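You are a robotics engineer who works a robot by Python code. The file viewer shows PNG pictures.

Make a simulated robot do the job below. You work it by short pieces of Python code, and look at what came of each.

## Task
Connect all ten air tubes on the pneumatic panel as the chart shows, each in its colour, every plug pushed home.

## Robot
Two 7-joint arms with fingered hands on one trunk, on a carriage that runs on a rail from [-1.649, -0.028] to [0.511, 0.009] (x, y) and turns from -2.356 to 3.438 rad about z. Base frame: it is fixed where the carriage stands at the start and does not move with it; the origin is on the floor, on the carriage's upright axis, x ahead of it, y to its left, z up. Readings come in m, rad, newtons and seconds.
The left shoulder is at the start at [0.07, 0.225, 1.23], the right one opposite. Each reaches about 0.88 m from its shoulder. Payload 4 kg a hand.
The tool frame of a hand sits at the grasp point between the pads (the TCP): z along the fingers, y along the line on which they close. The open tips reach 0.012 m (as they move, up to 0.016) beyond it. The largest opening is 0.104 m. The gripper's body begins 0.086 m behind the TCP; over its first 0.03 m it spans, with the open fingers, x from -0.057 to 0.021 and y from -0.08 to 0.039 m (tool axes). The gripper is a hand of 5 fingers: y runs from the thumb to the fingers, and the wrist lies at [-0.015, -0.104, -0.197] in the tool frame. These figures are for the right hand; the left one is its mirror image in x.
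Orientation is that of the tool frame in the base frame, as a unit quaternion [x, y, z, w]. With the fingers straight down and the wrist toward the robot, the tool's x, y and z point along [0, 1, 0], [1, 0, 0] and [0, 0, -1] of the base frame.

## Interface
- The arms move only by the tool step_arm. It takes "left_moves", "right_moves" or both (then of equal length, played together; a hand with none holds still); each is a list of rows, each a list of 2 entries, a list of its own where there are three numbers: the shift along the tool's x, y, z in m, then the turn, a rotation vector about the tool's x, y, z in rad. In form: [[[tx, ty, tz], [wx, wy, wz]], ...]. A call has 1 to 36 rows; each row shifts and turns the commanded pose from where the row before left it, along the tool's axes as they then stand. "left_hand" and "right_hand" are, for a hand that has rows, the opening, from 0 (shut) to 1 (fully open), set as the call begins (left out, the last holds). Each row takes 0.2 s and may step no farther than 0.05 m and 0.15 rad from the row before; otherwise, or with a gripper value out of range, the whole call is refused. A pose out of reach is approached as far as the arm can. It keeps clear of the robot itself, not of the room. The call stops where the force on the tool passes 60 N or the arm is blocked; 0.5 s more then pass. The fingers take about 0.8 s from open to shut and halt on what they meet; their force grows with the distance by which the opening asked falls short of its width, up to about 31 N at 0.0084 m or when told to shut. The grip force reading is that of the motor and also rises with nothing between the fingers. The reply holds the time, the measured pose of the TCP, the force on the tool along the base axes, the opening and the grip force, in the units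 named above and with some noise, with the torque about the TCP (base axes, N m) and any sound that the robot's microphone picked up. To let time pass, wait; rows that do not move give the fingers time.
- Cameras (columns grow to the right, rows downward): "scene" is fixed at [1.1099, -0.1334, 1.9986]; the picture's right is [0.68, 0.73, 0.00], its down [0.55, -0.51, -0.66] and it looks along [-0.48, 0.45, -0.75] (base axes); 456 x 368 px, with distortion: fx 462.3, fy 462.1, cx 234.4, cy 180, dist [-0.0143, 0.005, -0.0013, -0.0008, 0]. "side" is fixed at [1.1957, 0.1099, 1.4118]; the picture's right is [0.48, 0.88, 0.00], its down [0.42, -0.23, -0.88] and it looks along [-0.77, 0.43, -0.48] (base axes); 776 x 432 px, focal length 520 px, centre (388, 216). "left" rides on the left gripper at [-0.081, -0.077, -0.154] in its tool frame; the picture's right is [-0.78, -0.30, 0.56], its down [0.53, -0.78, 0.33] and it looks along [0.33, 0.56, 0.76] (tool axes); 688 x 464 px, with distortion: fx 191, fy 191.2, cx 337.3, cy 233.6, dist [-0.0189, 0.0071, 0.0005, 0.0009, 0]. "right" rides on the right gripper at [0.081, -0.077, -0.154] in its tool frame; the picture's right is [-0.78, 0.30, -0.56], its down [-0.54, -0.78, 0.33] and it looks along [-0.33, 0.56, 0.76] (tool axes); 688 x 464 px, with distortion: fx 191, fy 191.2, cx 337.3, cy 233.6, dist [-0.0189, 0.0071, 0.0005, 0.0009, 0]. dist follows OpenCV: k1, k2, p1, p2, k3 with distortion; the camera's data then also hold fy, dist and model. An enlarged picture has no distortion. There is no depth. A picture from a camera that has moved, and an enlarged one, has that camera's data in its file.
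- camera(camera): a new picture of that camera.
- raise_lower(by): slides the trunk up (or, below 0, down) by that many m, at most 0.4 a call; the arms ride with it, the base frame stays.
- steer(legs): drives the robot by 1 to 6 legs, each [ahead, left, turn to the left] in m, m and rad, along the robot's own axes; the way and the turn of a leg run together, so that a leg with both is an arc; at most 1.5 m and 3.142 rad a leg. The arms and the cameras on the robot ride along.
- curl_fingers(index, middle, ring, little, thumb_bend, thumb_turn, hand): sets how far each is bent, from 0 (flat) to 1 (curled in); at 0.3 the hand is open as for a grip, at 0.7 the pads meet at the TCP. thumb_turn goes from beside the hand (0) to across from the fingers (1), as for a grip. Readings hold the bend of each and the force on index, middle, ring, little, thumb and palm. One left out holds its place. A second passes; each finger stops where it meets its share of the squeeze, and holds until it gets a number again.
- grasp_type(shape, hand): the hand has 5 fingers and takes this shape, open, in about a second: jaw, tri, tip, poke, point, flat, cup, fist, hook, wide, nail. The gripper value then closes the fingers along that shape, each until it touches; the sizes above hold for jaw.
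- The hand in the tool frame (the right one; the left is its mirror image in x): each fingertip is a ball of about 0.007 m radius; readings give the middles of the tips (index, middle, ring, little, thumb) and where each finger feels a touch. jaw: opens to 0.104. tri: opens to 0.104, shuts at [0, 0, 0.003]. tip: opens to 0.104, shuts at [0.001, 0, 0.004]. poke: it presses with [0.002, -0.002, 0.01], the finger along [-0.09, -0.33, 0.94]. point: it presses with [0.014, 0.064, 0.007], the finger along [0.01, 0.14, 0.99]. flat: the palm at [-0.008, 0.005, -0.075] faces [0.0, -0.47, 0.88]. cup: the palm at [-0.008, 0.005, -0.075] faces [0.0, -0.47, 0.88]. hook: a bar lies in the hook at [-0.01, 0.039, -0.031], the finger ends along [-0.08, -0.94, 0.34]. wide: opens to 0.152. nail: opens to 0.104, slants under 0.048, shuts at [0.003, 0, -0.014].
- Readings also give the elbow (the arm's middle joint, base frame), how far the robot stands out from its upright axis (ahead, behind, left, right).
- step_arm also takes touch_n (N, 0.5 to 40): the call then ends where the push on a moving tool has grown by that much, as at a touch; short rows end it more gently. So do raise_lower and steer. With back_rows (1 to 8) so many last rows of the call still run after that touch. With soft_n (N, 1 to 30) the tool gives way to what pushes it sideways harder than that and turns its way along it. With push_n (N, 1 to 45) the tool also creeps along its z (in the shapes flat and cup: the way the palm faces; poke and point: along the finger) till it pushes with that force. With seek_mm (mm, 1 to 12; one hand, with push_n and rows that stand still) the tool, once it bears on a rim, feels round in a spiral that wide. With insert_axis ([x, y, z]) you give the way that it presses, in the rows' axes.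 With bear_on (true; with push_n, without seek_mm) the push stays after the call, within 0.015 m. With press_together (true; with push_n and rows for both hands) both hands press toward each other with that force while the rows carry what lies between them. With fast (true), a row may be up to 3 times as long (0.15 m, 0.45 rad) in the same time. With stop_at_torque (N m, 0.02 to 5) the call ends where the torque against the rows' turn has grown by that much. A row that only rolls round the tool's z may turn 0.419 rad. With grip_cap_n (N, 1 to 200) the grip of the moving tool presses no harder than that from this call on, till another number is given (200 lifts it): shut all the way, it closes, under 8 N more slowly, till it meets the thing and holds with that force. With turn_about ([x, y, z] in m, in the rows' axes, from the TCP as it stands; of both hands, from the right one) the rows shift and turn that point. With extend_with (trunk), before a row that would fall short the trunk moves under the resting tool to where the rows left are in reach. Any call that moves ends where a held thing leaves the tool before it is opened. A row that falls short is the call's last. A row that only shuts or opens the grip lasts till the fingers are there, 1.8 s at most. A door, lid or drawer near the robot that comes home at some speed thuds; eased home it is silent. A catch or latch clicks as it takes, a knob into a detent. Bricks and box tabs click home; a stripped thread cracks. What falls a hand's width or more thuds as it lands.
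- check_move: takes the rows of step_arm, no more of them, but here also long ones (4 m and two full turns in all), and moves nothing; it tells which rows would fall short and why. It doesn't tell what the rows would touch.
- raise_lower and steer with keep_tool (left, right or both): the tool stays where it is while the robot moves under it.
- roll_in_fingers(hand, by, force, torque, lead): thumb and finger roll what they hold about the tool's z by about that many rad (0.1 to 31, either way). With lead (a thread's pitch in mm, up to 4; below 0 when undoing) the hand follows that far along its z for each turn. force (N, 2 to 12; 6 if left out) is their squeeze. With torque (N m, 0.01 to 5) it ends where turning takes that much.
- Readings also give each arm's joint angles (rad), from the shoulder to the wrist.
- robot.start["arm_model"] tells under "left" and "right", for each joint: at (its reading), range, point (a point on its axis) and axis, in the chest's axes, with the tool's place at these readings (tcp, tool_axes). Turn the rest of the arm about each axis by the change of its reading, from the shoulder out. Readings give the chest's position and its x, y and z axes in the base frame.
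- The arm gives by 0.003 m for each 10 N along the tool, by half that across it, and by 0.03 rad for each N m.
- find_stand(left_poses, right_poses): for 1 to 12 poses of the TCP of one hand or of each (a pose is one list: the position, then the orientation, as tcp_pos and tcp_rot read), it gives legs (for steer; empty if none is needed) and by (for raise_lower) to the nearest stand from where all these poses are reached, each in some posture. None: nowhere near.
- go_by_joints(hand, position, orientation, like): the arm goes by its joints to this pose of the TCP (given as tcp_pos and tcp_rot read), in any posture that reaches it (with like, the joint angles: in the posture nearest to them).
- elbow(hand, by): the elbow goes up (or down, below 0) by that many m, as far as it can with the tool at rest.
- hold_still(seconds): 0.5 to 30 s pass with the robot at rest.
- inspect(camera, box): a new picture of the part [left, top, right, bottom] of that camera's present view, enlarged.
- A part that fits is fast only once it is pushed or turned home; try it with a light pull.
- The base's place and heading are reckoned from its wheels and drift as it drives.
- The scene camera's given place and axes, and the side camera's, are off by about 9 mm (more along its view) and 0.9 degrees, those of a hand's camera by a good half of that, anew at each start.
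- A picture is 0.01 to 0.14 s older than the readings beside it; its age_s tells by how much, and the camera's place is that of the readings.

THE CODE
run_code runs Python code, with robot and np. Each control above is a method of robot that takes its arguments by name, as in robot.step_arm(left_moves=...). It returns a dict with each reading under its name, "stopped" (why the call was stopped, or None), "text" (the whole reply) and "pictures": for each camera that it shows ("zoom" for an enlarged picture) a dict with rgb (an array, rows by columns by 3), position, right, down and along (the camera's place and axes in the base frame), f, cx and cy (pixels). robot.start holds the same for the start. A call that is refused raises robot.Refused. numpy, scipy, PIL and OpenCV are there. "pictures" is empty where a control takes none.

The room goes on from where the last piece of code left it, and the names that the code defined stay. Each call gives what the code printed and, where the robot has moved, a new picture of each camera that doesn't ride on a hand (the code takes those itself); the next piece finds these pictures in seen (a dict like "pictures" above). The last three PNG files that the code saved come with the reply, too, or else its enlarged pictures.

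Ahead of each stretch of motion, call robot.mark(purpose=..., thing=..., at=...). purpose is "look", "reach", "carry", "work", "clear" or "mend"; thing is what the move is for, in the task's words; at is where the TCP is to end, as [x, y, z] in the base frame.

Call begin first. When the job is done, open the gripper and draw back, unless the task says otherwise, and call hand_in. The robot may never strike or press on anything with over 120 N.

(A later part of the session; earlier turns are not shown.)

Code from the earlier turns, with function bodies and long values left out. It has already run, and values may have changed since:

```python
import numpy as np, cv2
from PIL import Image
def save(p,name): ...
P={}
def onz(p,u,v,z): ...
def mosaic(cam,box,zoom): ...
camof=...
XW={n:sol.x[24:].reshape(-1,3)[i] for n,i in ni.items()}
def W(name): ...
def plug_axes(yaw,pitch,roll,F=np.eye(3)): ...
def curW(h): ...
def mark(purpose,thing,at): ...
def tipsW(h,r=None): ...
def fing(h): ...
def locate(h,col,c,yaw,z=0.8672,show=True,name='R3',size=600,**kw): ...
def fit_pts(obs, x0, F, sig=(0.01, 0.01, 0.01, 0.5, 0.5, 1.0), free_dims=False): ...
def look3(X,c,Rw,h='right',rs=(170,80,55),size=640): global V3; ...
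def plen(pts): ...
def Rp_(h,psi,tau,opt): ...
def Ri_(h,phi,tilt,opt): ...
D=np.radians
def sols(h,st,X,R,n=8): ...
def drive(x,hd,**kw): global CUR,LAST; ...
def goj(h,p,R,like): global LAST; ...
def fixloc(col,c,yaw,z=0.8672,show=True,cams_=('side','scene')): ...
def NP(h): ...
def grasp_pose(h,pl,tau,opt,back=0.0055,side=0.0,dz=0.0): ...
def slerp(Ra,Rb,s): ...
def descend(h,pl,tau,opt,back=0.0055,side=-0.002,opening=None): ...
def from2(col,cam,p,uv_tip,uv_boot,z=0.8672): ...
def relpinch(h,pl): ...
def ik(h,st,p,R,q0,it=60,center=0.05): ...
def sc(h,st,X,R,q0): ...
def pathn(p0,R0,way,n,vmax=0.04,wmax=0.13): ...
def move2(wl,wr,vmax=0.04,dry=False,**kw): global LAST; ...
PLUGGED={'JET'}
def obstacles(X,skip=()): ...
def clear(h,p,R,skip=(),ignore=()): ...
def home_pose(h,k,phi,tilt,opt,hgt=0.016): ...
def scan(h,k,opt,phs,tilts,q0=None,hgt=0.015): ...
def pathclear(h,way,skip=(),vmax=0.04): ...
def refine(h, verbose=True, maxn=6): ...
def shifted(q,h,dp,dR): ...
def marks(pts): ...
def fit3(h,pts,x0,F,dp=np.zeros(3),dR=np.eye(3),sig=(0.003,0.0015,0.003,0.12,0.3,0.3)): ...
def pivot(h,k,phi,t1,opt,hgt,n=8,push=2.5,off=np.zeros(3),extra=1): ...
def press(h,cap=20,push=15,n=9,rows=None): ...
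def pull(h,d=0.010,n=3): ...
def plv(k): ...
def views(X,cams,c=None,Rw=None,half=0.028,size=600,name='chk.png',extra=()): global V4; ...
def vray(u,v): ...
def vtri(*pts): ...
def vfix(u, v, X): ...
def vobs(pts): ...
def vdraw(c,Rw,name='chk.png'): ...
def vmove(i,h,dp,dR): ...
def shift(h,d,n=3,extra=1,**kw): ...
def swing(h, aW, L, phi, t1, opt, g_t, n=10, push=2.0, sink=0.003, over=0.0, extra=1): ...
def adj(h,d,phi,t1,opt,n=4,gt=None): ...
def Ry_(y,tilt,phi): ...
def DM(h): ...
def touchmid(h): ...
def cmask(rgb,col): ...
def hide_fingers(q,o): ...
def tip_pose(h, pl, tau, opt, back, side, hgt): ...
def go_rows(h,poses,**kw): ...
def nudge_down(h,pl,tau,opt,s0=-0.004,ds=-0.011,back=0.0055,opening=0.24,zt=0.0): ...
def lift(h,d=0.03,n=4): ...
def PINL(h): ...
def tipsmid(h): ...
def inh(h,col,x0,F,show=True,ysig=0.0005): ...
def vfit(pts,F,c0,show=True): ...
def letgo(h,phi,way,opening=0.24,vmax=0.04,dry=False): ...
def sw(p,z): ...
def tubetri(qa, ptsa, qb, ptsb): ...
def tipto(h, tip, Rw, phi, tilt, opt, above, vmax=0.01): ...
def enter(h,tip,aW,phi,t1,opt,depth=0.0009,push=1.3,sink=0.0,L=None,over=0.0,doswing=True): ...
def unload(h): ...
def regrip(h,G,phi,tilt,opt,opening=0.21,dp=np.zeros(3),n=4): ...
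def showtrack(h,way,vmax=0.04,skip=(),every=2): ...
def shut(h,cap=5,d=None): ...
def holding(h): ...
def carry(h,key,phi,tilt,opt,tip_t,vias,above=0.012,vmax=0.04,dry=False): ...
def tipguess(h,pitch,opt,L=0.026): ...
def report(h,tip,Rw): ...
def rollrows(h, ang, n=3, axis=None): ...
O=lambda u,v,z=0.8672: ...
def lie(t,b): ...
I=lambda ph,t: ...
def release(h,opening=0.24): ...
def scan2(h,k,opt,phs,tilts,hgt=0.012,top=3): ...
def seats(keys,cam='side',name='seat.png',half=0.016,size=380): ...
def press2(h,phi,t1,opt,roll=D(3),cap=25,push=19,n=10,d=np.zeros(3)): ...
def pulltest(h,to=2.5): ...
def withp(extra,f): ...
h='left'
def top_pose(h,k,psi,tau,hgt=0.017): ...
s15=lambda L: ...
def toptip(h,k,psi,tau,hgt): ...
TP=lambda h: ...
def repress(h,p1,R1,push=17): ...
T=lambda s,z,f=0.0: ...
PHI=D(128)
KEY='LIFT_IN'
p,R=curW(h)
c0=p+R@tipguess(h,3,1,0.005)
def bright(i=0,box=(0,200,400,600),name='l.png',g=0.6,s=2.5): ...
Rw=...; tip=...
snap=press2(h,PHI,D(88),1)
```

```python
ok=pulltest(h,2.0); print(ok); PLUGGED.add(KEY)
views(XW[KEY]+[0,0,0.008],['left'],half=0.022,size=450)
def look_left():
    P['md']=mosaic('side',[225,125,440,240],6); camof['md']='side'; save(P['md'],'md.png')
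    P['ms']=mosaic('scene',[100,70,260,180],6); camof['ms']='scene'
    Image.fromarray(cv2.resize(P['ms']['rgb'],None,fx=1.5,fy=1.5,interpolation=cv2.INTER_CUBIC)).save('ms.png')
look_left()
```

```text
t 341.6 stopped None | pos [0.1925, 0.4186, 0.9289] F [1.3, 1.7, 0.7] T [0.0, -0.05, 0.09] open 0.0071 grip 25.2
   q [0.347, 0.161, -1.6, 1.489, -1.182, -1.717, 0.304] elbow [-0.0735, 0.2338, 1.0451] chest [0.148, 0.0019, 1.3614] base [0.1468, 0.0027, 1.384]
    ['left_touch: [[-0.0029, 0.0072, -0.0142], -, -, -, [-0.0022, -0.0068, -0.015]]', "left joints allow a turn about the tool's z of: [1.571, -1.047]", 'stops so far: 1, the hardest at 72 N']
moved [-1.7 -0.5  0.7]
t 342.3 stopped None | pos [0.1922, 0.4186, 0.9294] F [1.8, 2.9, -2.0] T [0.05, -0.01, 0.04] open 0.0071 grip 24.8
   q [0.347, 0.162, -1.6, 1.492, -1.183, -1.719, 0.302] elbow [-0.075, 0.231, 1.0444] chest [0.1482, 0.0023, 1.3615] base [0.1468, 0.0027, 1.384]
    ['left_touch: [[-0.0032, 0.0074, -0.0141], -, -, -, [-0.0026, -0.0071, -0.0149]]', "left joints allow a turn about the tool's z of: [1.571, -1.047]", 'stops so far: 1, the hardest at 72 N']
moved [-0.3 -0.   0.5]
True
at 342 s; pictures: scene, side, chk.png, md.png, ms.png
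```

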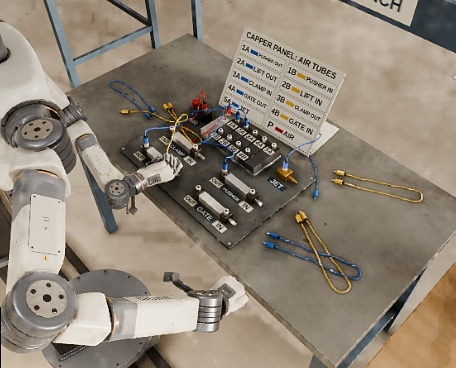

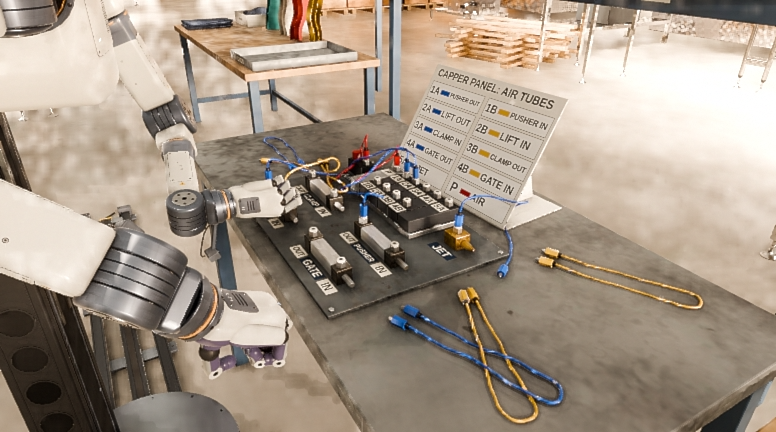

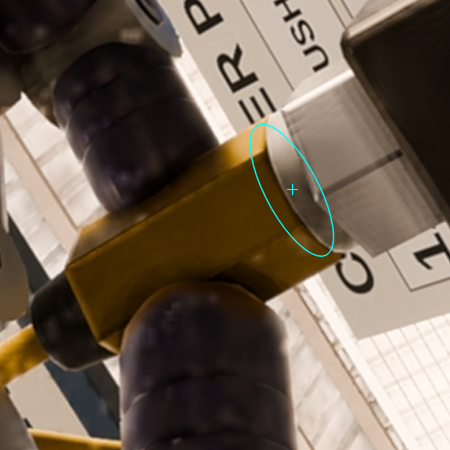

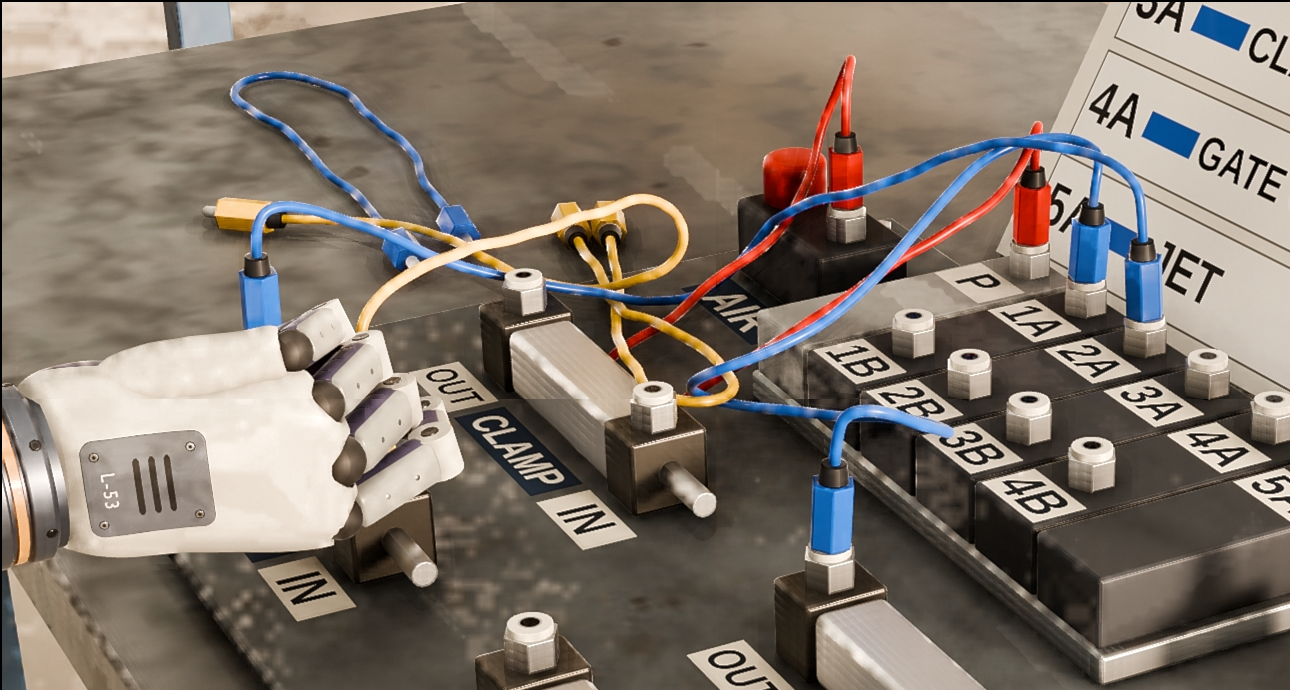

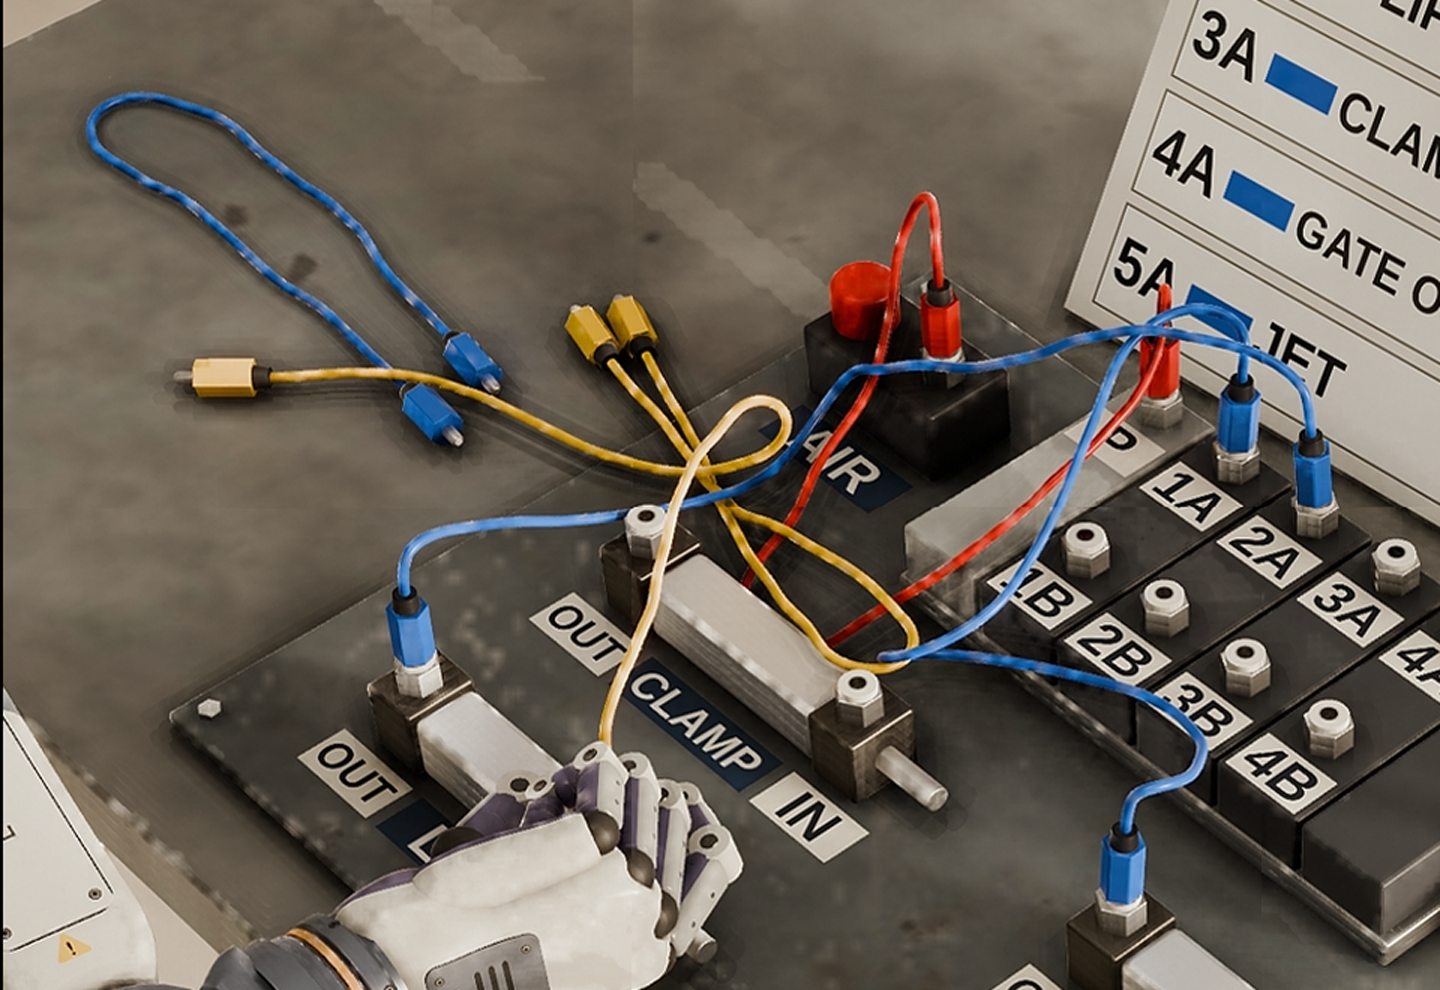

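```python
qs_,qd_=W('ms'),W('md')
t=onz(qs_,*s15([(175,378)])[0],0.8672); b=onz(qs_,*s15([(270,377)])[0],0.8672); g=lie(t,b); print(g,np.degrees(g[3]))
pl=fixloc('y',g[:3],g[3])
y_s=s15([(300,373),(380,373),(450,385),(520,415),(590,450),(660,468),(730,467),(775,447),(787,415),(760,400),(725,425),(690,470),(665,550),(645,630),(612,700)])
y_d=[(290,218),(350,221),(410,227),(460,243),(500,265),(550,282),(610,286),(660,272),(684,240),(672,208),(645,199),(600,210),(530,232),(470,248),(410,272),(372,300),(360,330)]
print(tubetri(qs_,y_s,qd_,y_d).round(3))
p1,R1=grasp_pose(h,pl,D(8),1,dz=0.02); p0,R0=curW(h)
way=[(np.array([0.20,0.385,1.03]),0.15),(np.array([0.08,0.46,1.07]),0.45),(np.array([-0.10,0.48,1.03]),0.85),(p1+[0,0,0.04],1.0),(p1,R1)]
NEXT='yellow plug for 2B'; letgo(h,PHI,way,dry=True)
showtrack(h,[(np.array(w[0]),slerp(R0,R1,w[1]) if np.isscalar(w[1]) else w[1]) for w in way],skip=(KEY,))
```

```text
[-0.1576  0.4655  0.8672 -2.2961] -131.55918834374432
plug [-0.1563  0.4654  0.8672 -2.3337 -0.0008 -0.0224] yaw -133.7 err 0.00052
[[-0.253  0.548  0.763  0.   ]
 [-0.171  0.544  0.816  0.   ]
 [-0.083  0.528  0.874  0.   ]
 [-0.046  0.537  0.876  0.   ]
 [ 0.023  0.526  0.909  0.   ]
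 [ 0.072  0.526  0.932  0.   ]
 [ 0.106  0.535  0.949  0.   ]
 [ 0.067  0.583  0.905  0.   ]
 [ 0.084  0.578  0.935  0.   ]
 [ 0.066  0.579  0.931  0.   ]
 [ 0.073  0.557  0.936  0.   ]
 [ 0.037  0.562  0.886  0.   ]
 [ 0.113  0.497  0.934  0.   ]
 [ 0.175  0.445  0.971  0.   ]
 [ 0.24   0.388  1.021  0.   ]]
path clear (0.0196, 't_tip', 'table', 20)
21 rows; check: every row is in reach
left fingertips at the last pose, as now bent (base frame): [[-0.145, 0.462, 0.889], [-0.142, 0.483, 0.931], [-0.131, 0.496, 0.936], [-0.124, 0.507, 0.939], [-0.16, 0.477, 0.891]]
0 [0.195 0.41  0.948] (0.039, 'i_dip', 'LIFT') [ 0.27  0.18 -1.51  1.59 -1.23 -1.65  0.2 ] 0.0 0.36 [-0.08  0.21  1.04]
2 [0.2   0.387 1.018] (0.1096, 'i_dip', 'LIFT') [ 0.14  0.22 -1.35  1.98 -1.16 -1.52 -0.18] 0.0 0.48 [-0.1   0.17  1.03]
4 [0.185 0.397 1.048] (0.1287, 't_ip', 'pLIFT_OUT') [ 0.08  0.25 -1.16  2.24 -0.84 -1.45 -0.49] 0.0 0.28 [-0.12  0.16  1.03]
6 [0.13  0.437 1.065] (0.124, 't_tip', 'pLIFT_OUT') [ 0.14  0.42 -0.86  2.43 -0.25 -1.48 -0.69] 0.0 0.09 [-0.17  0.19  1.05]
8 [0.073 0.461 1.07 ] (0.1209, 'i_dip', 'pLIFT_OUT') [ 0.25  0.68 -0.61  2.45  0.39 -1.45 -0.75] 0.0 0.07 [-0.25  0.23  1.1 ]
10 [0.018 0.47  1.065] (0.124, 'i_dip', 'pLIFT_OUT') [ 0.31  0.96 -0.49  2.34  0.94 -1.31 -0.89] 0.0 0.17 [-0.31  0.24  1.17]
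12 [-0.039  0.477  1.053] (0.1439, 'i_pip', 'pLIFT_OUT') [ 0.38  1.14 -0.5   2.14  1.39 -1.27 -1.19] 0.0 0.37 [-0.35  0.24  1.23]
14 [-0.089  0.48   1.036] (0.1682, 'm_pip', 'pLIFT_OUT') [ 0.48  1.16 -0.59  1.89  1.65 -1.43 -1.47] 0.0 0.58 [-0.35  0.25  1.24]
16 [-0.13   0.476  0.992] (0.1381, 'i_tip', 'table') [ 0.55  1.12 -0.72  1.65  1.73 -1.57 -1.7 ] 0.0 0.44 [-0.34  0.26  1.23]
18 [-0.152  0.469  0.911] (0.0577, 't_tip', 'table') [ 0.6   0.98 -0.89  1.33  1.69 -1.64 -1.93] 0.0 0.36 [-0.31  0.29  1.2 ]
20 [-0.152  0.469  0.872] (0.0196, 't_tip', 'table') [ 0.61  0.93 -0.96  1.22  1.68 -1.58 -2.  ] 0.0 0.42 [-0.29  0.29  1.19]
at 342 s; pictures: scene, side, chk.png
```

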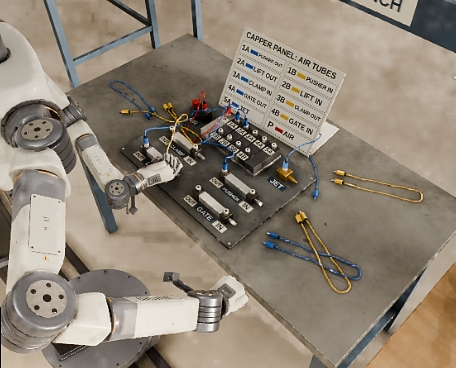

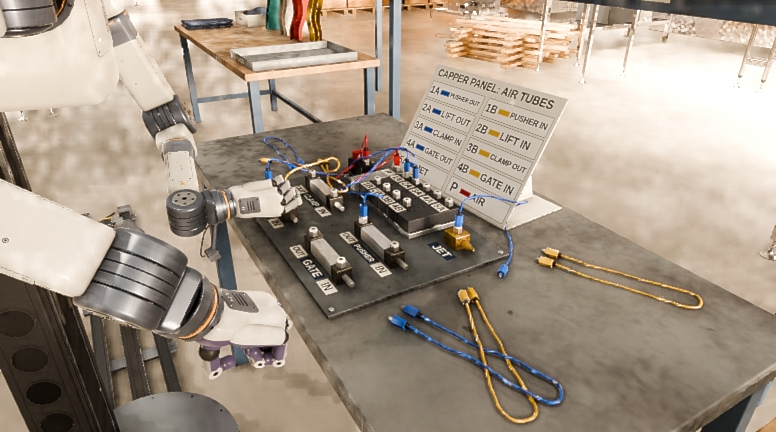

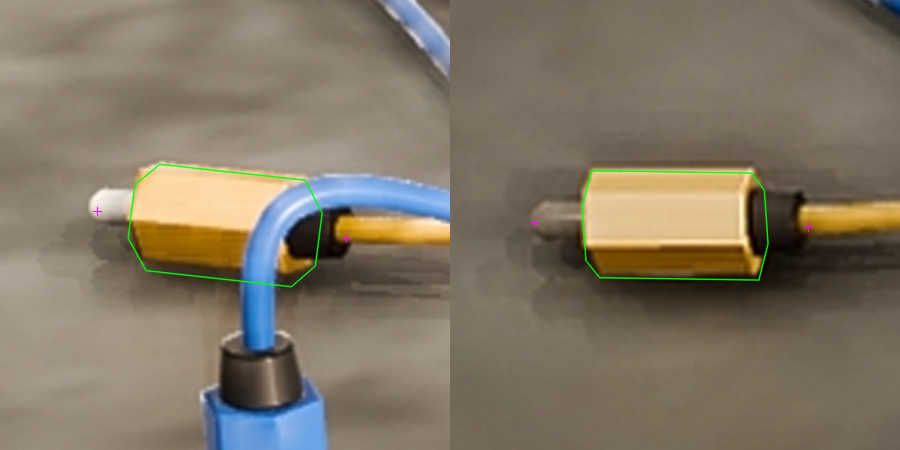

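```python
tau=D(8); p1,R1=grasp_pose(h,pl,tau,1,dz=0.03)
way=[(np.array([0.195,0.415,1.025]),0.17),(np.array([0.08,0.49,1.035]),0.48),(np.array([-0.08,0.50,1.0]),0.87),(p1+[0.003,0.002,0.03],1.0),(p1,R1)]
letgo(h,PHI,way); fing(h)
pl=locate(h,'y',pl[:3],pl[3],hide=hide_fingers); relpinch(h,pl)
views(pl[:3],['left','side','scene'],c=pl[:3],Rw=plug_axes(*pl[3:6]),half=0.035,name='l.png')
seats(['LIFT_IN','LIFT_OUT','1A'])
```

```text
path clear (0.0296, 't_tip', 'table', 20)
21 rows; check: every row is in reach
left fingertips at the last pose, as now bent (base frame): [[-0.145, 0.462, 0.899], [-0.142, 0.483, 0.941], [-0.131, 0.497, 0.945], [-0.124, 0.507, 0.949], [-0.16, 0.477, 0.901]]
t 343.2 stopped None | pos [0.1926, 0.4161, 0.9318] F [-0.3, 0.6, 0.2] T [0.02, 0.04, 0.0] open 0.0271 grip 0.0
   q [0.346, 0.162, -1.602, 1.491, -1.185, -1.719, 0.302] elbow [-0.0719, 0.2296, 1.0399] chest [0.1476, 0.0016, 1.3616] base [0.1468, 0.0027, 1.386]
    ["left joints allow a turn about the tool's z of: [1.571, -1.047]", 'stops so far: 1, the hardest at 72 N']
t 347.9 stopped None | pos [-0.1507, 0.469, 0.8816] F [-0.1, 0.2, 0.7] T [-0.04, 0.01, 0.02] open 0.0259 grip 0.1
   q [0.738, 0.986, -1.175, 1.255, 1.813, -1.506, -1.997] elbow [-0.3034, 0.3036, 1.2147] chest [0.1476, 0.0016, 1.3614] base [0.1468, 0.0027, 1.384]
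    ["left joints allow a turn about the tool's z of: [1.396, -1.396]", 'stops so far: 1, the hardest at 72 N']
   tips [-0.0038, 0.0204, -0.0135] [-0.0034, -0.0205, -0.0151] ff [0.0, 0.0, 0.0, 0.1, 0.0, 0.2] tipsW [[-0.138, 0.453, 0.8955], [-0.1672, 0.4816, 0.897]]
plug [-0.1557  0.4659  0.8672 -2.3474  0.      0.0452] yaw -134.5 err 0.00026
pinch rel. to plug (mm): along -3.2 side 1.4 up 29.1
at 348 s; pictures: scene, side, chk.png, l.png, seat.png
```

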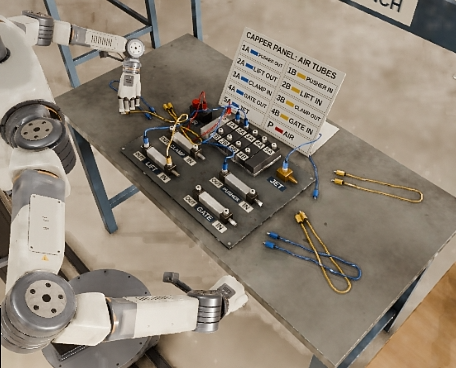

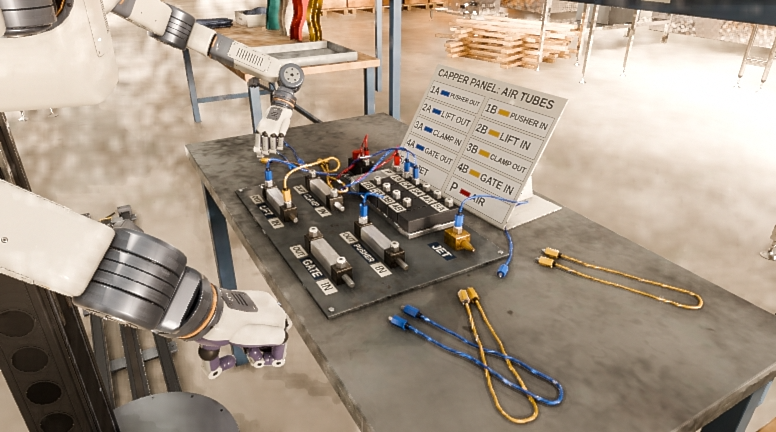

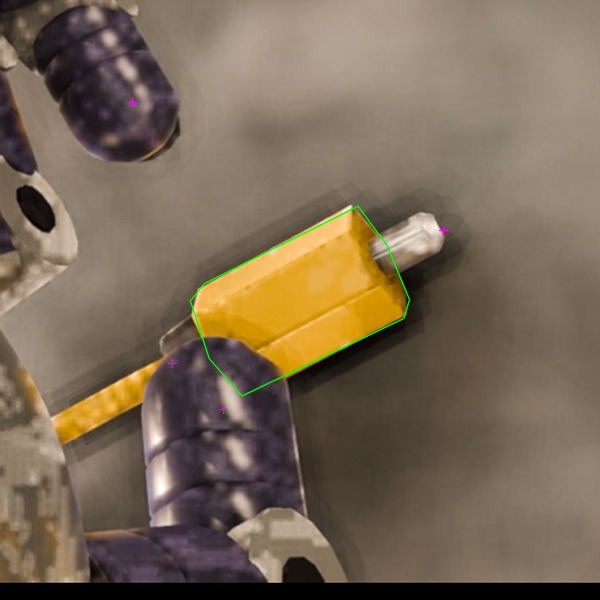

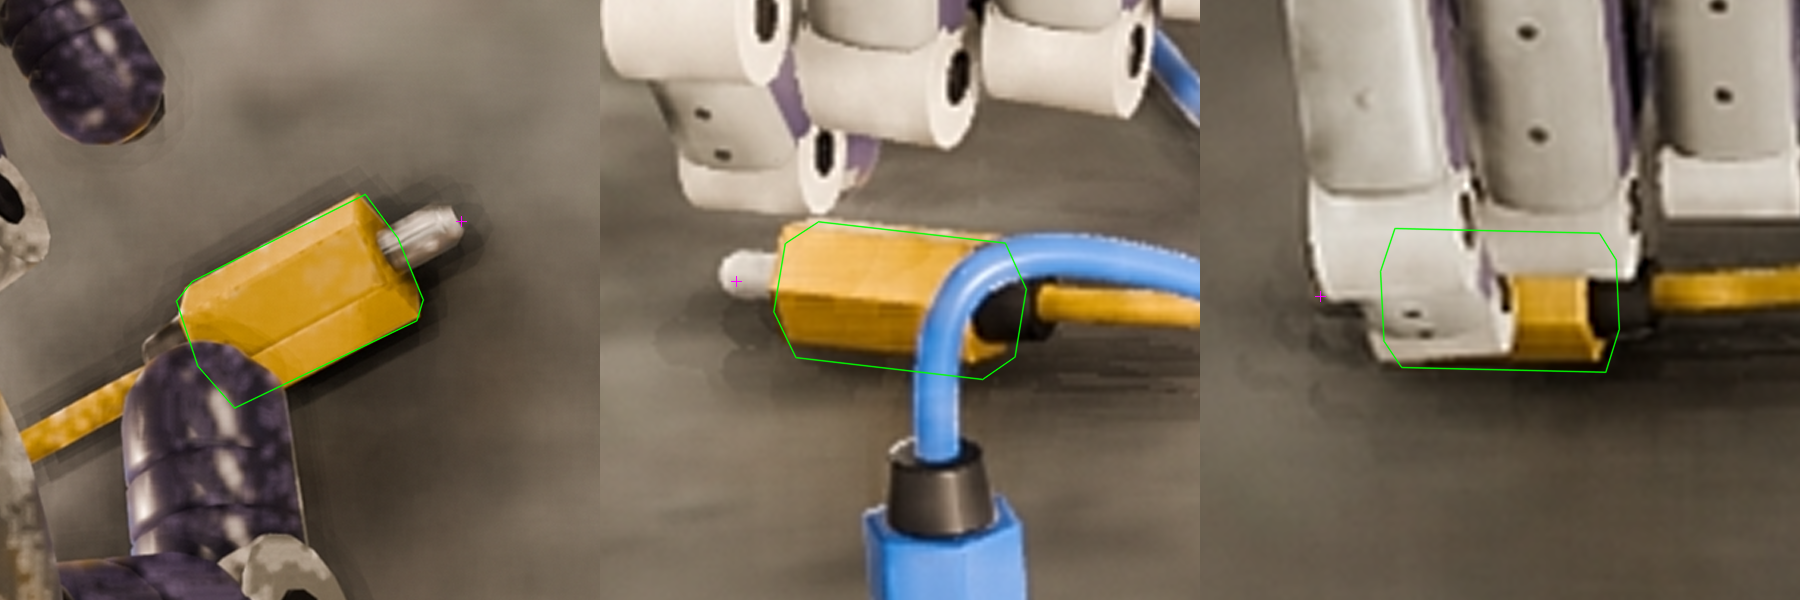

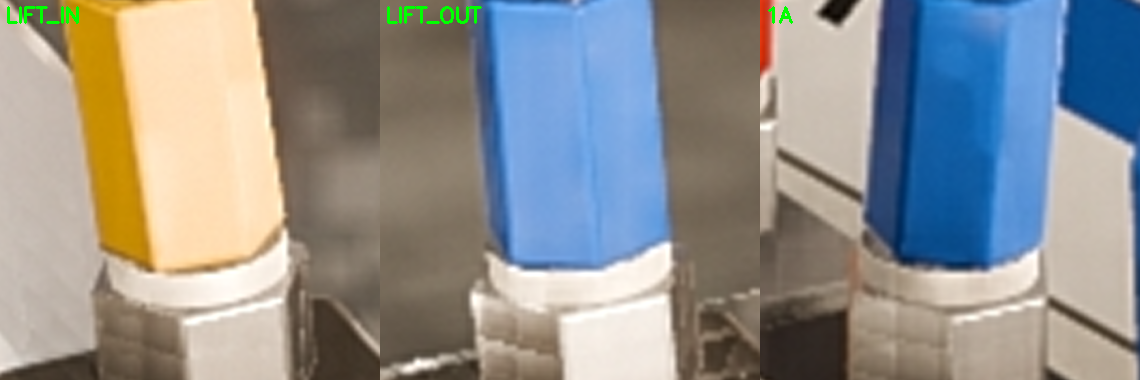

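```python
def pick(h,col,pl,tau,side=-0.002,back=0.0062,zt=0.0,cap=5,up=0.03):
    z0=tipsW(h)[[0,4],2].mean()-0.86-zt
    zs=np.linspace(z0,0.002,int(np.ceil((z0-0.002)/0.004))+1)[1:]
    go_rows(h,[tip_pose(h,pl,tau,1,back,side,z+zt) for z in zs],touch_n=4); fing(h)
    pl=locate(h,col,pl[:3],pl[3],z=0.8672+zt,hide=hide_fingers); relpinch(h,pl)
    assert tipsW(h)[[0,4],2].mean()<0.8705+zt,'not down'
    a=np.array([np.cos(pl[3]),np.sin(pl[3]),0]); m=(tipsW(h)[[0,4]].mean(0)-pl[:3])@a
    assert abs(m+0.006)<0.005,'off along'
    shut(h,cap,d=(-0.0058-m)*a if abs(m+0.0058)>0.0008 else None)
    assert tipsW(h)[[0,4],2].max()<0.8715+zt and holding(h),'bad pinch'
    lift(h,up); print('holding',holding(h))
    views(curW(h)[0]+[0,0,0.012],[h,'scene'],half=0.035)
pick(h,'y',pl,tau)
```

```text
t 350.3 stopped stopped in row 9 (left hand): the force on the tool changed by as much as was asked; the commanded pose now lies on the row's line, as far along as the tool got | pos [-0.1537, 0.4726, 0.8528] F [-0.2, -0.2, 0.7] T [-0.01, -0.01, 0.01] open 0.0254 grip 0.1
   q [0.724, 0.918, -1.182, 1.136, 1.782, -1.504, -2.066] elbow [-0.2863, 0.3121, 1.2003] chest [0.1477, 0.0014, 1.3614] base [0.1468, 0.0027, 1.384]
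    ['left_touch: [-, -, -, -, [0.0017, -0.0232, -0.0071]]', "left joints allow a turn about the tool's z of: [1.396, -1.396]", 'stops so far: 1, the hardest at 72 N', "stopped in row 9 (left hand): the force on the tool changed by as much as was asked; the commanded pose now lies on the row's line, as far along as the tool got"]
   tips [-0.0038, 0.0204, -0.0135] [-0.0019, -0.0199, -0.0148] ff [0.0, 0.0, 0.0, 0.0, 1.4, 0.1] tipsW [[-0.1412, 0.4564, 0.8667], [-0.1685, 0.4862, 0.8677]]
plug [-0.1562  0.4661  0.8672 -2.3651  0.      0.0412] yaw -135.5 err 0.00016
pinch rel. to plug (mm): along -4.7 side -2.7 up 0.0
t 351.8 stopped None | pos [-0.152, 0.4741, 0.852] F [-1.4, 0.7, 3.1] T [-0.01, -0.01, 0.01] open 0.0111 grip 4.4
   q [0.726, 0.913, -1.182, 1.131, 1.78, -1.504, -2.068] elbow [-0.2862, 0.3114, 1.1992] chest [0.1479, 0.0014, 1.3615] base [0.1468, 0.0027, 1.384]
    ['left_touch: [[-0.0028, 0.008, -0.0125], -, -, -, [-0.0029, -0.009, -0.0134]]', "left joints allow a turn about the tool's z of: [1.396, -1.396]", 'stops so far: 1, the hardest at 72 N']
   tips [-0.0042, 0.0112, -0.0143] [-0.0028, -0.0136, -0.0164] ff [7.9, 0.0, 0.1, 0.1, 6.8, 0.0] tipsW [[-0.1463, 0.4642, 0.8668], [-0.1628, 0.4828, 0.8686]]
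t 353.1 stopped None | pos [-0.1528, 0.4724, 0.8819] F [-0.6, -0.1, -0.7] T [0.01, 0.01, -0.05] open 0.0099 grip 4.6
   q [0.74, 0.97, -1.159, 1.23, 1.792, -1.536, -2.009] elbow [-0.2997, 0.3059, 1.2155] chest [0.1477, 0.0015, 1.3614] base [0.1468, 0.0027, 1.384]
    ['left_touch: [[-0.0042, 0.0077, -0.0145], -, -, -, [-0.0035, -0.0093, -0.0128]]', "left joints allow a turn about the tool's z of: [1.396, -1.396]", 'stops so far: 1, the hardest at 72 N']
   tips [-0.004, 0.0116, -0.013] [-0.0025, -0.0136, -0.0156] ff [5.0, 0.1, 0.0, 0.0, 4.4, 0.0] tipsW [[-0.1468, 0.4622, 0.8954], [-0.1635, 0.4812, 0.8977]]
holding True
at 353 s; pictures: scene, side, chk.png
```

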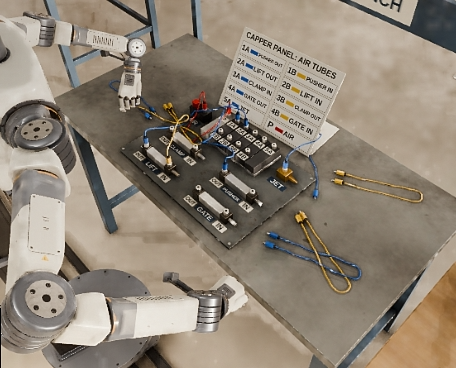

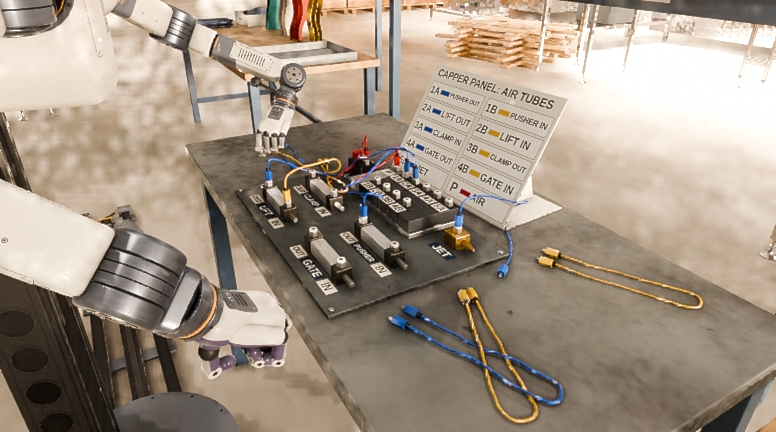

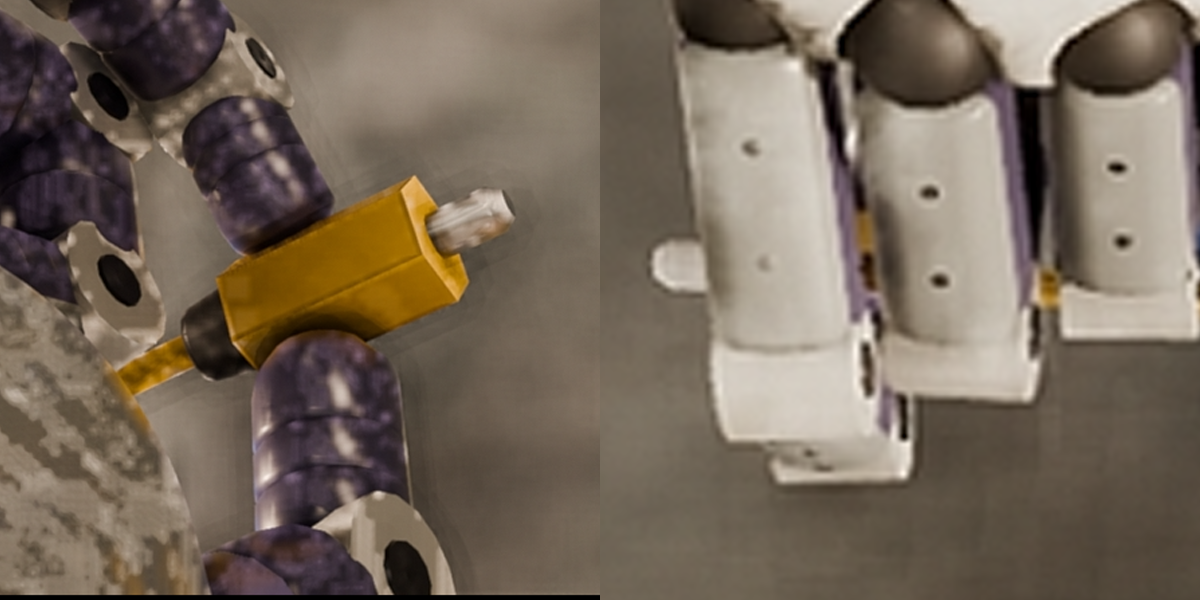

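```python
KEY='2B'; PHI=D(128)
vias=[(-0.14,0.475,0.95,0.03),(-0.07,0.485,1.03,0.2),(0.06,0.50,1.055,0.5),(0.19,0.56,1.04,0.8)]
carry(h,KEY,PHI,D(63),1,tipguess(h,3,1),vias,above=0.009,dry=True)
scan2(h,KEY,1,[128],[63,72,76],top=4)
```

```text
path clear (0.0261, 'i_tip', 'p2B', 18)
0 [-0.153  0.472  0.898] (0.0451, 't_tip', 'table') [ 0.75  1.   -1.15  1.28  1.8  -1.54 -1.98] 0.0 0.47 [-0.31  0.3   1.22]
2 [-0.135  0.476  0.962] (0.1094, 'i_tip', 'table') [ 0.79  1.11 -1.1   1.5   1.84 -1.52 -1.8 ] 0.0 0.49 [-0.33  0.29  1.25]
4 [-0.082  0.483  1.023] (0.159, 'm_pip', 'pLIFT_OUT') [ 0.83  1.19 -1.04  1.79  1.8  -1.35 -1.49] 0.0 0.66 [-0.34  0.28  1.27]
6 [-0.026  0.49   1.044] (0.1371, 'i_dip', 'pLIFT_OUT') [ 0.84  1.18 -1.04  2.    1.57 -1.15 -1.15] 0.0 0.52 [-0.34  0.28  1.27]
8 [0.034 0.496 1.054] (0.1261, 'i_dip', 'pLIFT_OUT') [ 0.86  1.08 -1.08  2.16  1.17 -1.08 -0.71] 0.0 0.36 [-0.32  0.3   1.25]
10 [0.095 0.509 1.054] (0.1379, 'i_tip', 'pLIFT_OUT') [ 0.84  0.87 -1.14  2.2   0.69 -1.19 -0.33] 0.0 0.31 [-0.27  0.34  1.21]
12 [0.158 0.536 1.047] (0.1305, 'i_dip', 'pCLAMP_IN') [ 0.83  0.6  -1.22  2.09  0.28 -1.34 -0.12] 0.0 0.43 [-0.19  0.36  1.17]
14 [0.203 0.578 1.033] (0.1047, 'cam', 'pLIFT_IN') [ 0.8   0.39 -1.26  1.85 -0.05 -1.38  0.  ] 0.0 0.63 [-0.13  0.36  1.14]
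16 [0.232 0.644 0.987] (0.0602, 'i_tip', 'p2B') [ 0.76  0.19 -1.26  1.42 -0.35 -1.24  0.17] 0.0 0.59 [-0.06  0.35  1.12]
18 [0.233 0.648 0.953] (0.0261, 'i_tip', 'p2B') [ 0.71  0.12 -1.26  1.27 -0.51 -1.19  0.27] 0.0 0.52 [-0.04  0.34  1.11]
19 rows; check: every row is in reach
left fingertips at the last pose, as now bent (base frame): [[0.252, 0.645, 0.954], [0.261, 0.609, 0.984], [0.258, 0.609, 1.003], [0.257, 0.608, 1.015], [0.232, 0.628, 0.955]]
2B 128 63 [(10.2, 'i_dip', 'p3B'), (19.0, 'i_dip', 'manifold'), (19.1, 't_ip', 'p1B'), (30.2, 'i_pip', 'p4B')]
2B 128 72 [(8.3, 'i_mid', 'p3B'), (14.8, 'cam', 'panel'), (17.9, 'i_dip', 'manifold'), (19.0, 't_ip', 'p1B')]
2B 128 76 [(3.1, 'cam', 'panel'), (7.0, 'i_pip', 'p3B'), (11.1, 'cam', 'table'), (17.3, 'i_dip', 'manifold')]
at 353 s; pictures: scene, side
```

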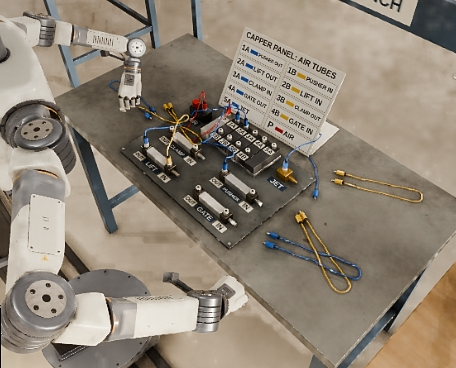

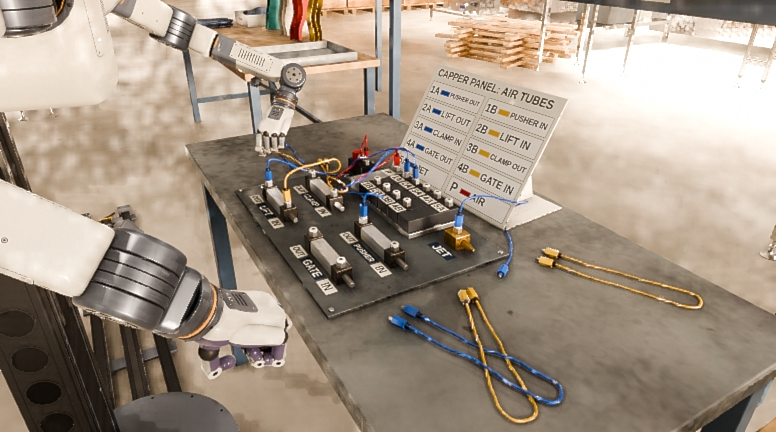

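```python
mark('carry','yellow plug to 2B',XW[KEY]+[-0.015,0.02,0.03])
carry(h,KEY,PHI,D(63),1,tipguess(h,3,1),vias,above=0.009)
print(holding(h))
views(XW[KEY]+[0,0,0.012],['left','side'],half=0.026); bright(box=(0,150,500,600),s=2.2)
```

```text
path clear (0.0261, 'i_tip', 'p2B', 18)
t 357.4 stopped None | pos [0.2347, 0.6484, 0.9516] F [1.1, 0.2, -0.2] T [0.04, -0.01, -0.01] open 0.0095 grip 5.0
   q [0.752, 0.133, -1.33, 1.271, -0.463, -1.213, 0.319] elbow [-0.0442, 0.35, 1.1148] chest [0.1477, 0.0018, 1.3617] base [0.1468, 0.0027, 1.384]
    ['left_touch: [[-0.0025, 0.0057, -0.0143], -, -, -, [-0.0026, -0.0079, -0.0122]]', "left joints allow a turn about the tool's z of: [1.745, -1.047]", 'stops so far: 1, the hardest at 72 N']
   tips [-0.0039, 0.0115, -0.0132] [-0.002, -0.0144, -0.0149] ff [3.9, 0.0, 0.0, 0.1, 3.4, 0.0] tipsW [[0.2512, 0.6446, 0.9541], [0.2312, 0.6281, 0.9565]]
True
at 357 s; pictures: scene, side, chk.png, l.png
```

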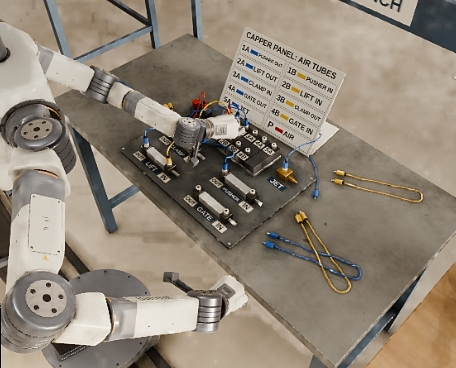

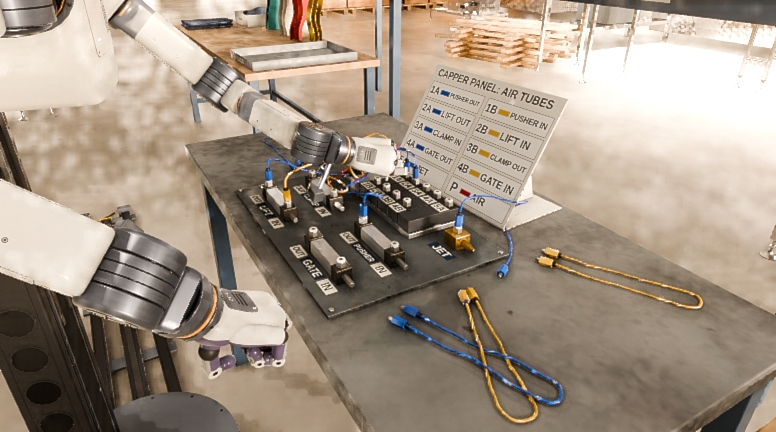

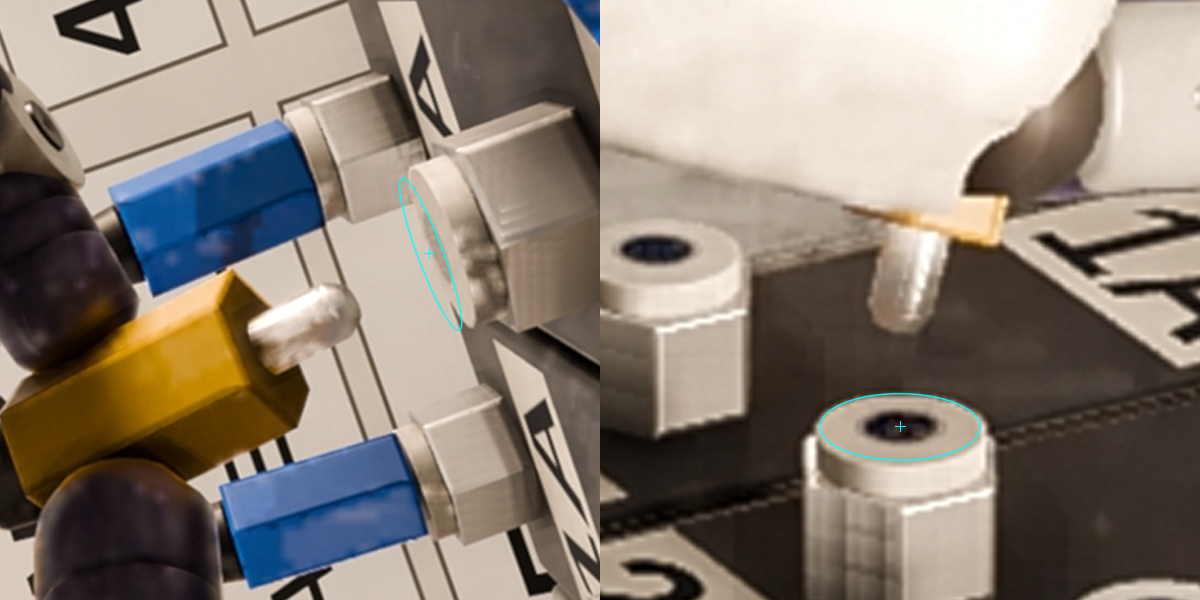

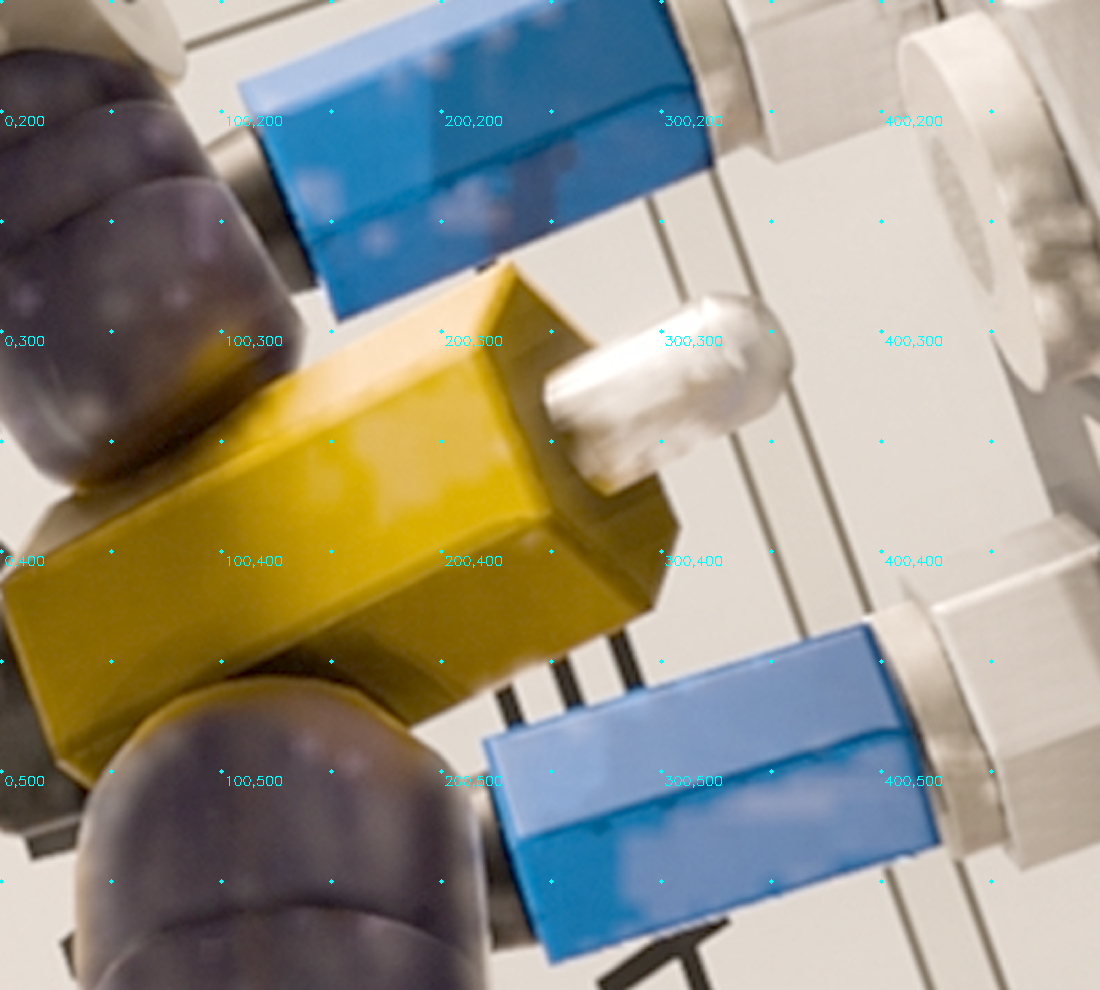

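```python
vfix(437,247.5,XW[KEY]); vfix(899,426,XW[KEY])
p,R=curW(h); c0=p+R@tipguess(h,3,1,0.005)
cW,Rw,tip=vfit([('tip',349,305),('tip',897,325),('front',232,269),('front',218,306),('front',248,385),('front',295,427),('front',308,389),('rear',1,415),('rear',26,497),('front',1000,246)],R@Rp_(h,0,D(3),1).T,c0)
report(h,tip,Rw)
```

```text
res [[0.3, -0.1], [0.1, -0.1], [-0.1, -0.4], [-0.4, -0.4], [-0.0, 0.3], [0.4, 0.5], [0.5, 0.1], [-0.3, -0.2], [0.1, 0.0], [-0.1, -0.3]]
tip-port [-2.4  1.2  8.5] a [ 0.201 -0.385 -0.901] lean 25.7
L 0.0255 pinch off axis [ 0.001  -0.0015  0.0009] a_t [-0.997 -0.078  0.025] pitch 1.4 corner in tool [-0.08  0.97 -0.22]
at 357 s; pictures: chk.png
```

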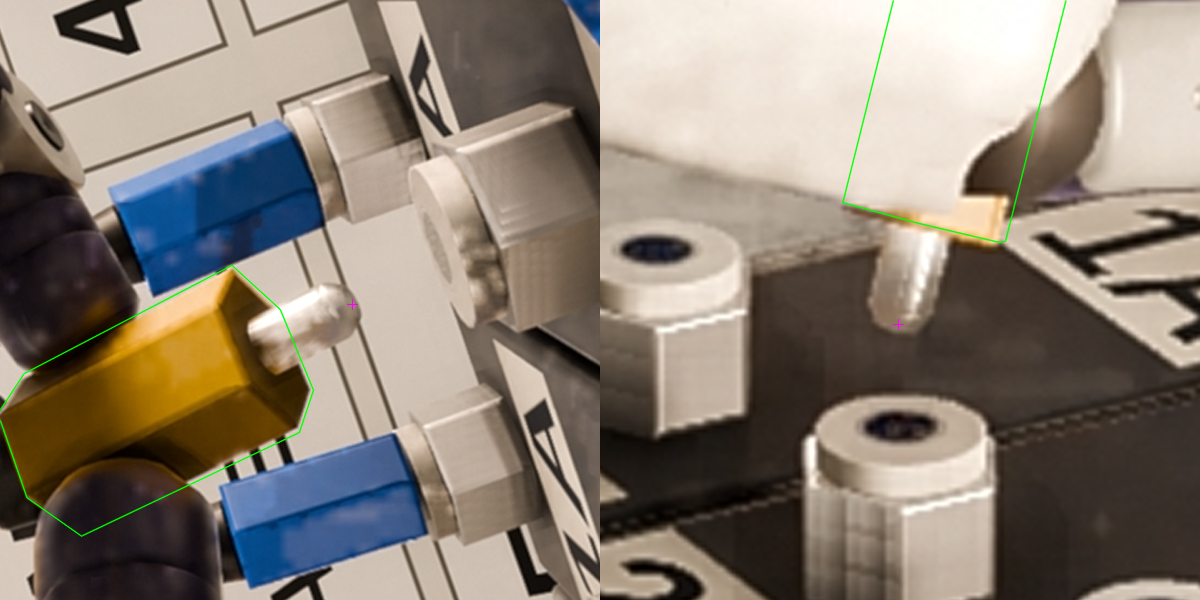

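```python
enter(h,tip,Rw[:,0],PHI,D(74.5),1,push=1.5,over=D(1.5))
views(XW[KEY]+[0,0,0.012],['left','side'],half=0.026)
```

```text
t 358.4 stopped None | pos [0.2373, 0.6471, 0.9428] F [0.2, 0.6, 1.2] T [0.0, -0.03, 0.01] open 0.0094 grip 5.1
   q [0.744, 0.117, -1.335, 1.236, -0.478, -1.199, 0.337] elbow [-0.0388, 0.3475, 1.1127] chest [0.1475, 0.0016, 1.3617] base [0.1468, 0.0027, 1.384]
    ['left_touch: [[-0.0027, 0.0058, -0.0127], -, -, -, [-0.0027, -0.0082, -0.0132]]', "left joints allow a turn about the tool's z of: [1.745, -0.873]", 'stops so far: 1, the hardest at 72 N']
clear (0.0196, 'i_dip', 'p3B')
t 360.3 stopped None | pos [0.2405, 0.6371, 0.9473] F [0.7, 0.2, 0.9] T [-0.01, 0.03, 0.02] open 0.0094 grip 4.8
   q [0.728, 0.065, -1.419, 1.161, -0.658, -1.281, 0.367] elbow [-0.0216, 0.3387, 1.1072] chest [0.1478, 0.0018, 1.3617] base [0.1468, 0.0027, 1.384]
    ['left_touch: [[-0.0037, 0.006, -0.013], -, -, -, [-0.0021, -0.0081, -0.0134]]', "left joints allow a turn about the tool's z of: [1.571, -0.698]", 'stops so far: 1, the hardest at 72 N']
   tips [-0.0039, 0.0115, -0.0132] [-0.0034, -0.0143, -0.0146] ff [4.0, 0.0, 0.0, 0.1, 3.5, 0.0] tipsW [[0.2572, 0.6331, 0.9471], [0.2376, 0.6163, 0.948]]
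pinch rel port [-0.0004 -0.0021  0.0254]
at 360 s; pictures: scene, side, chk.png
```

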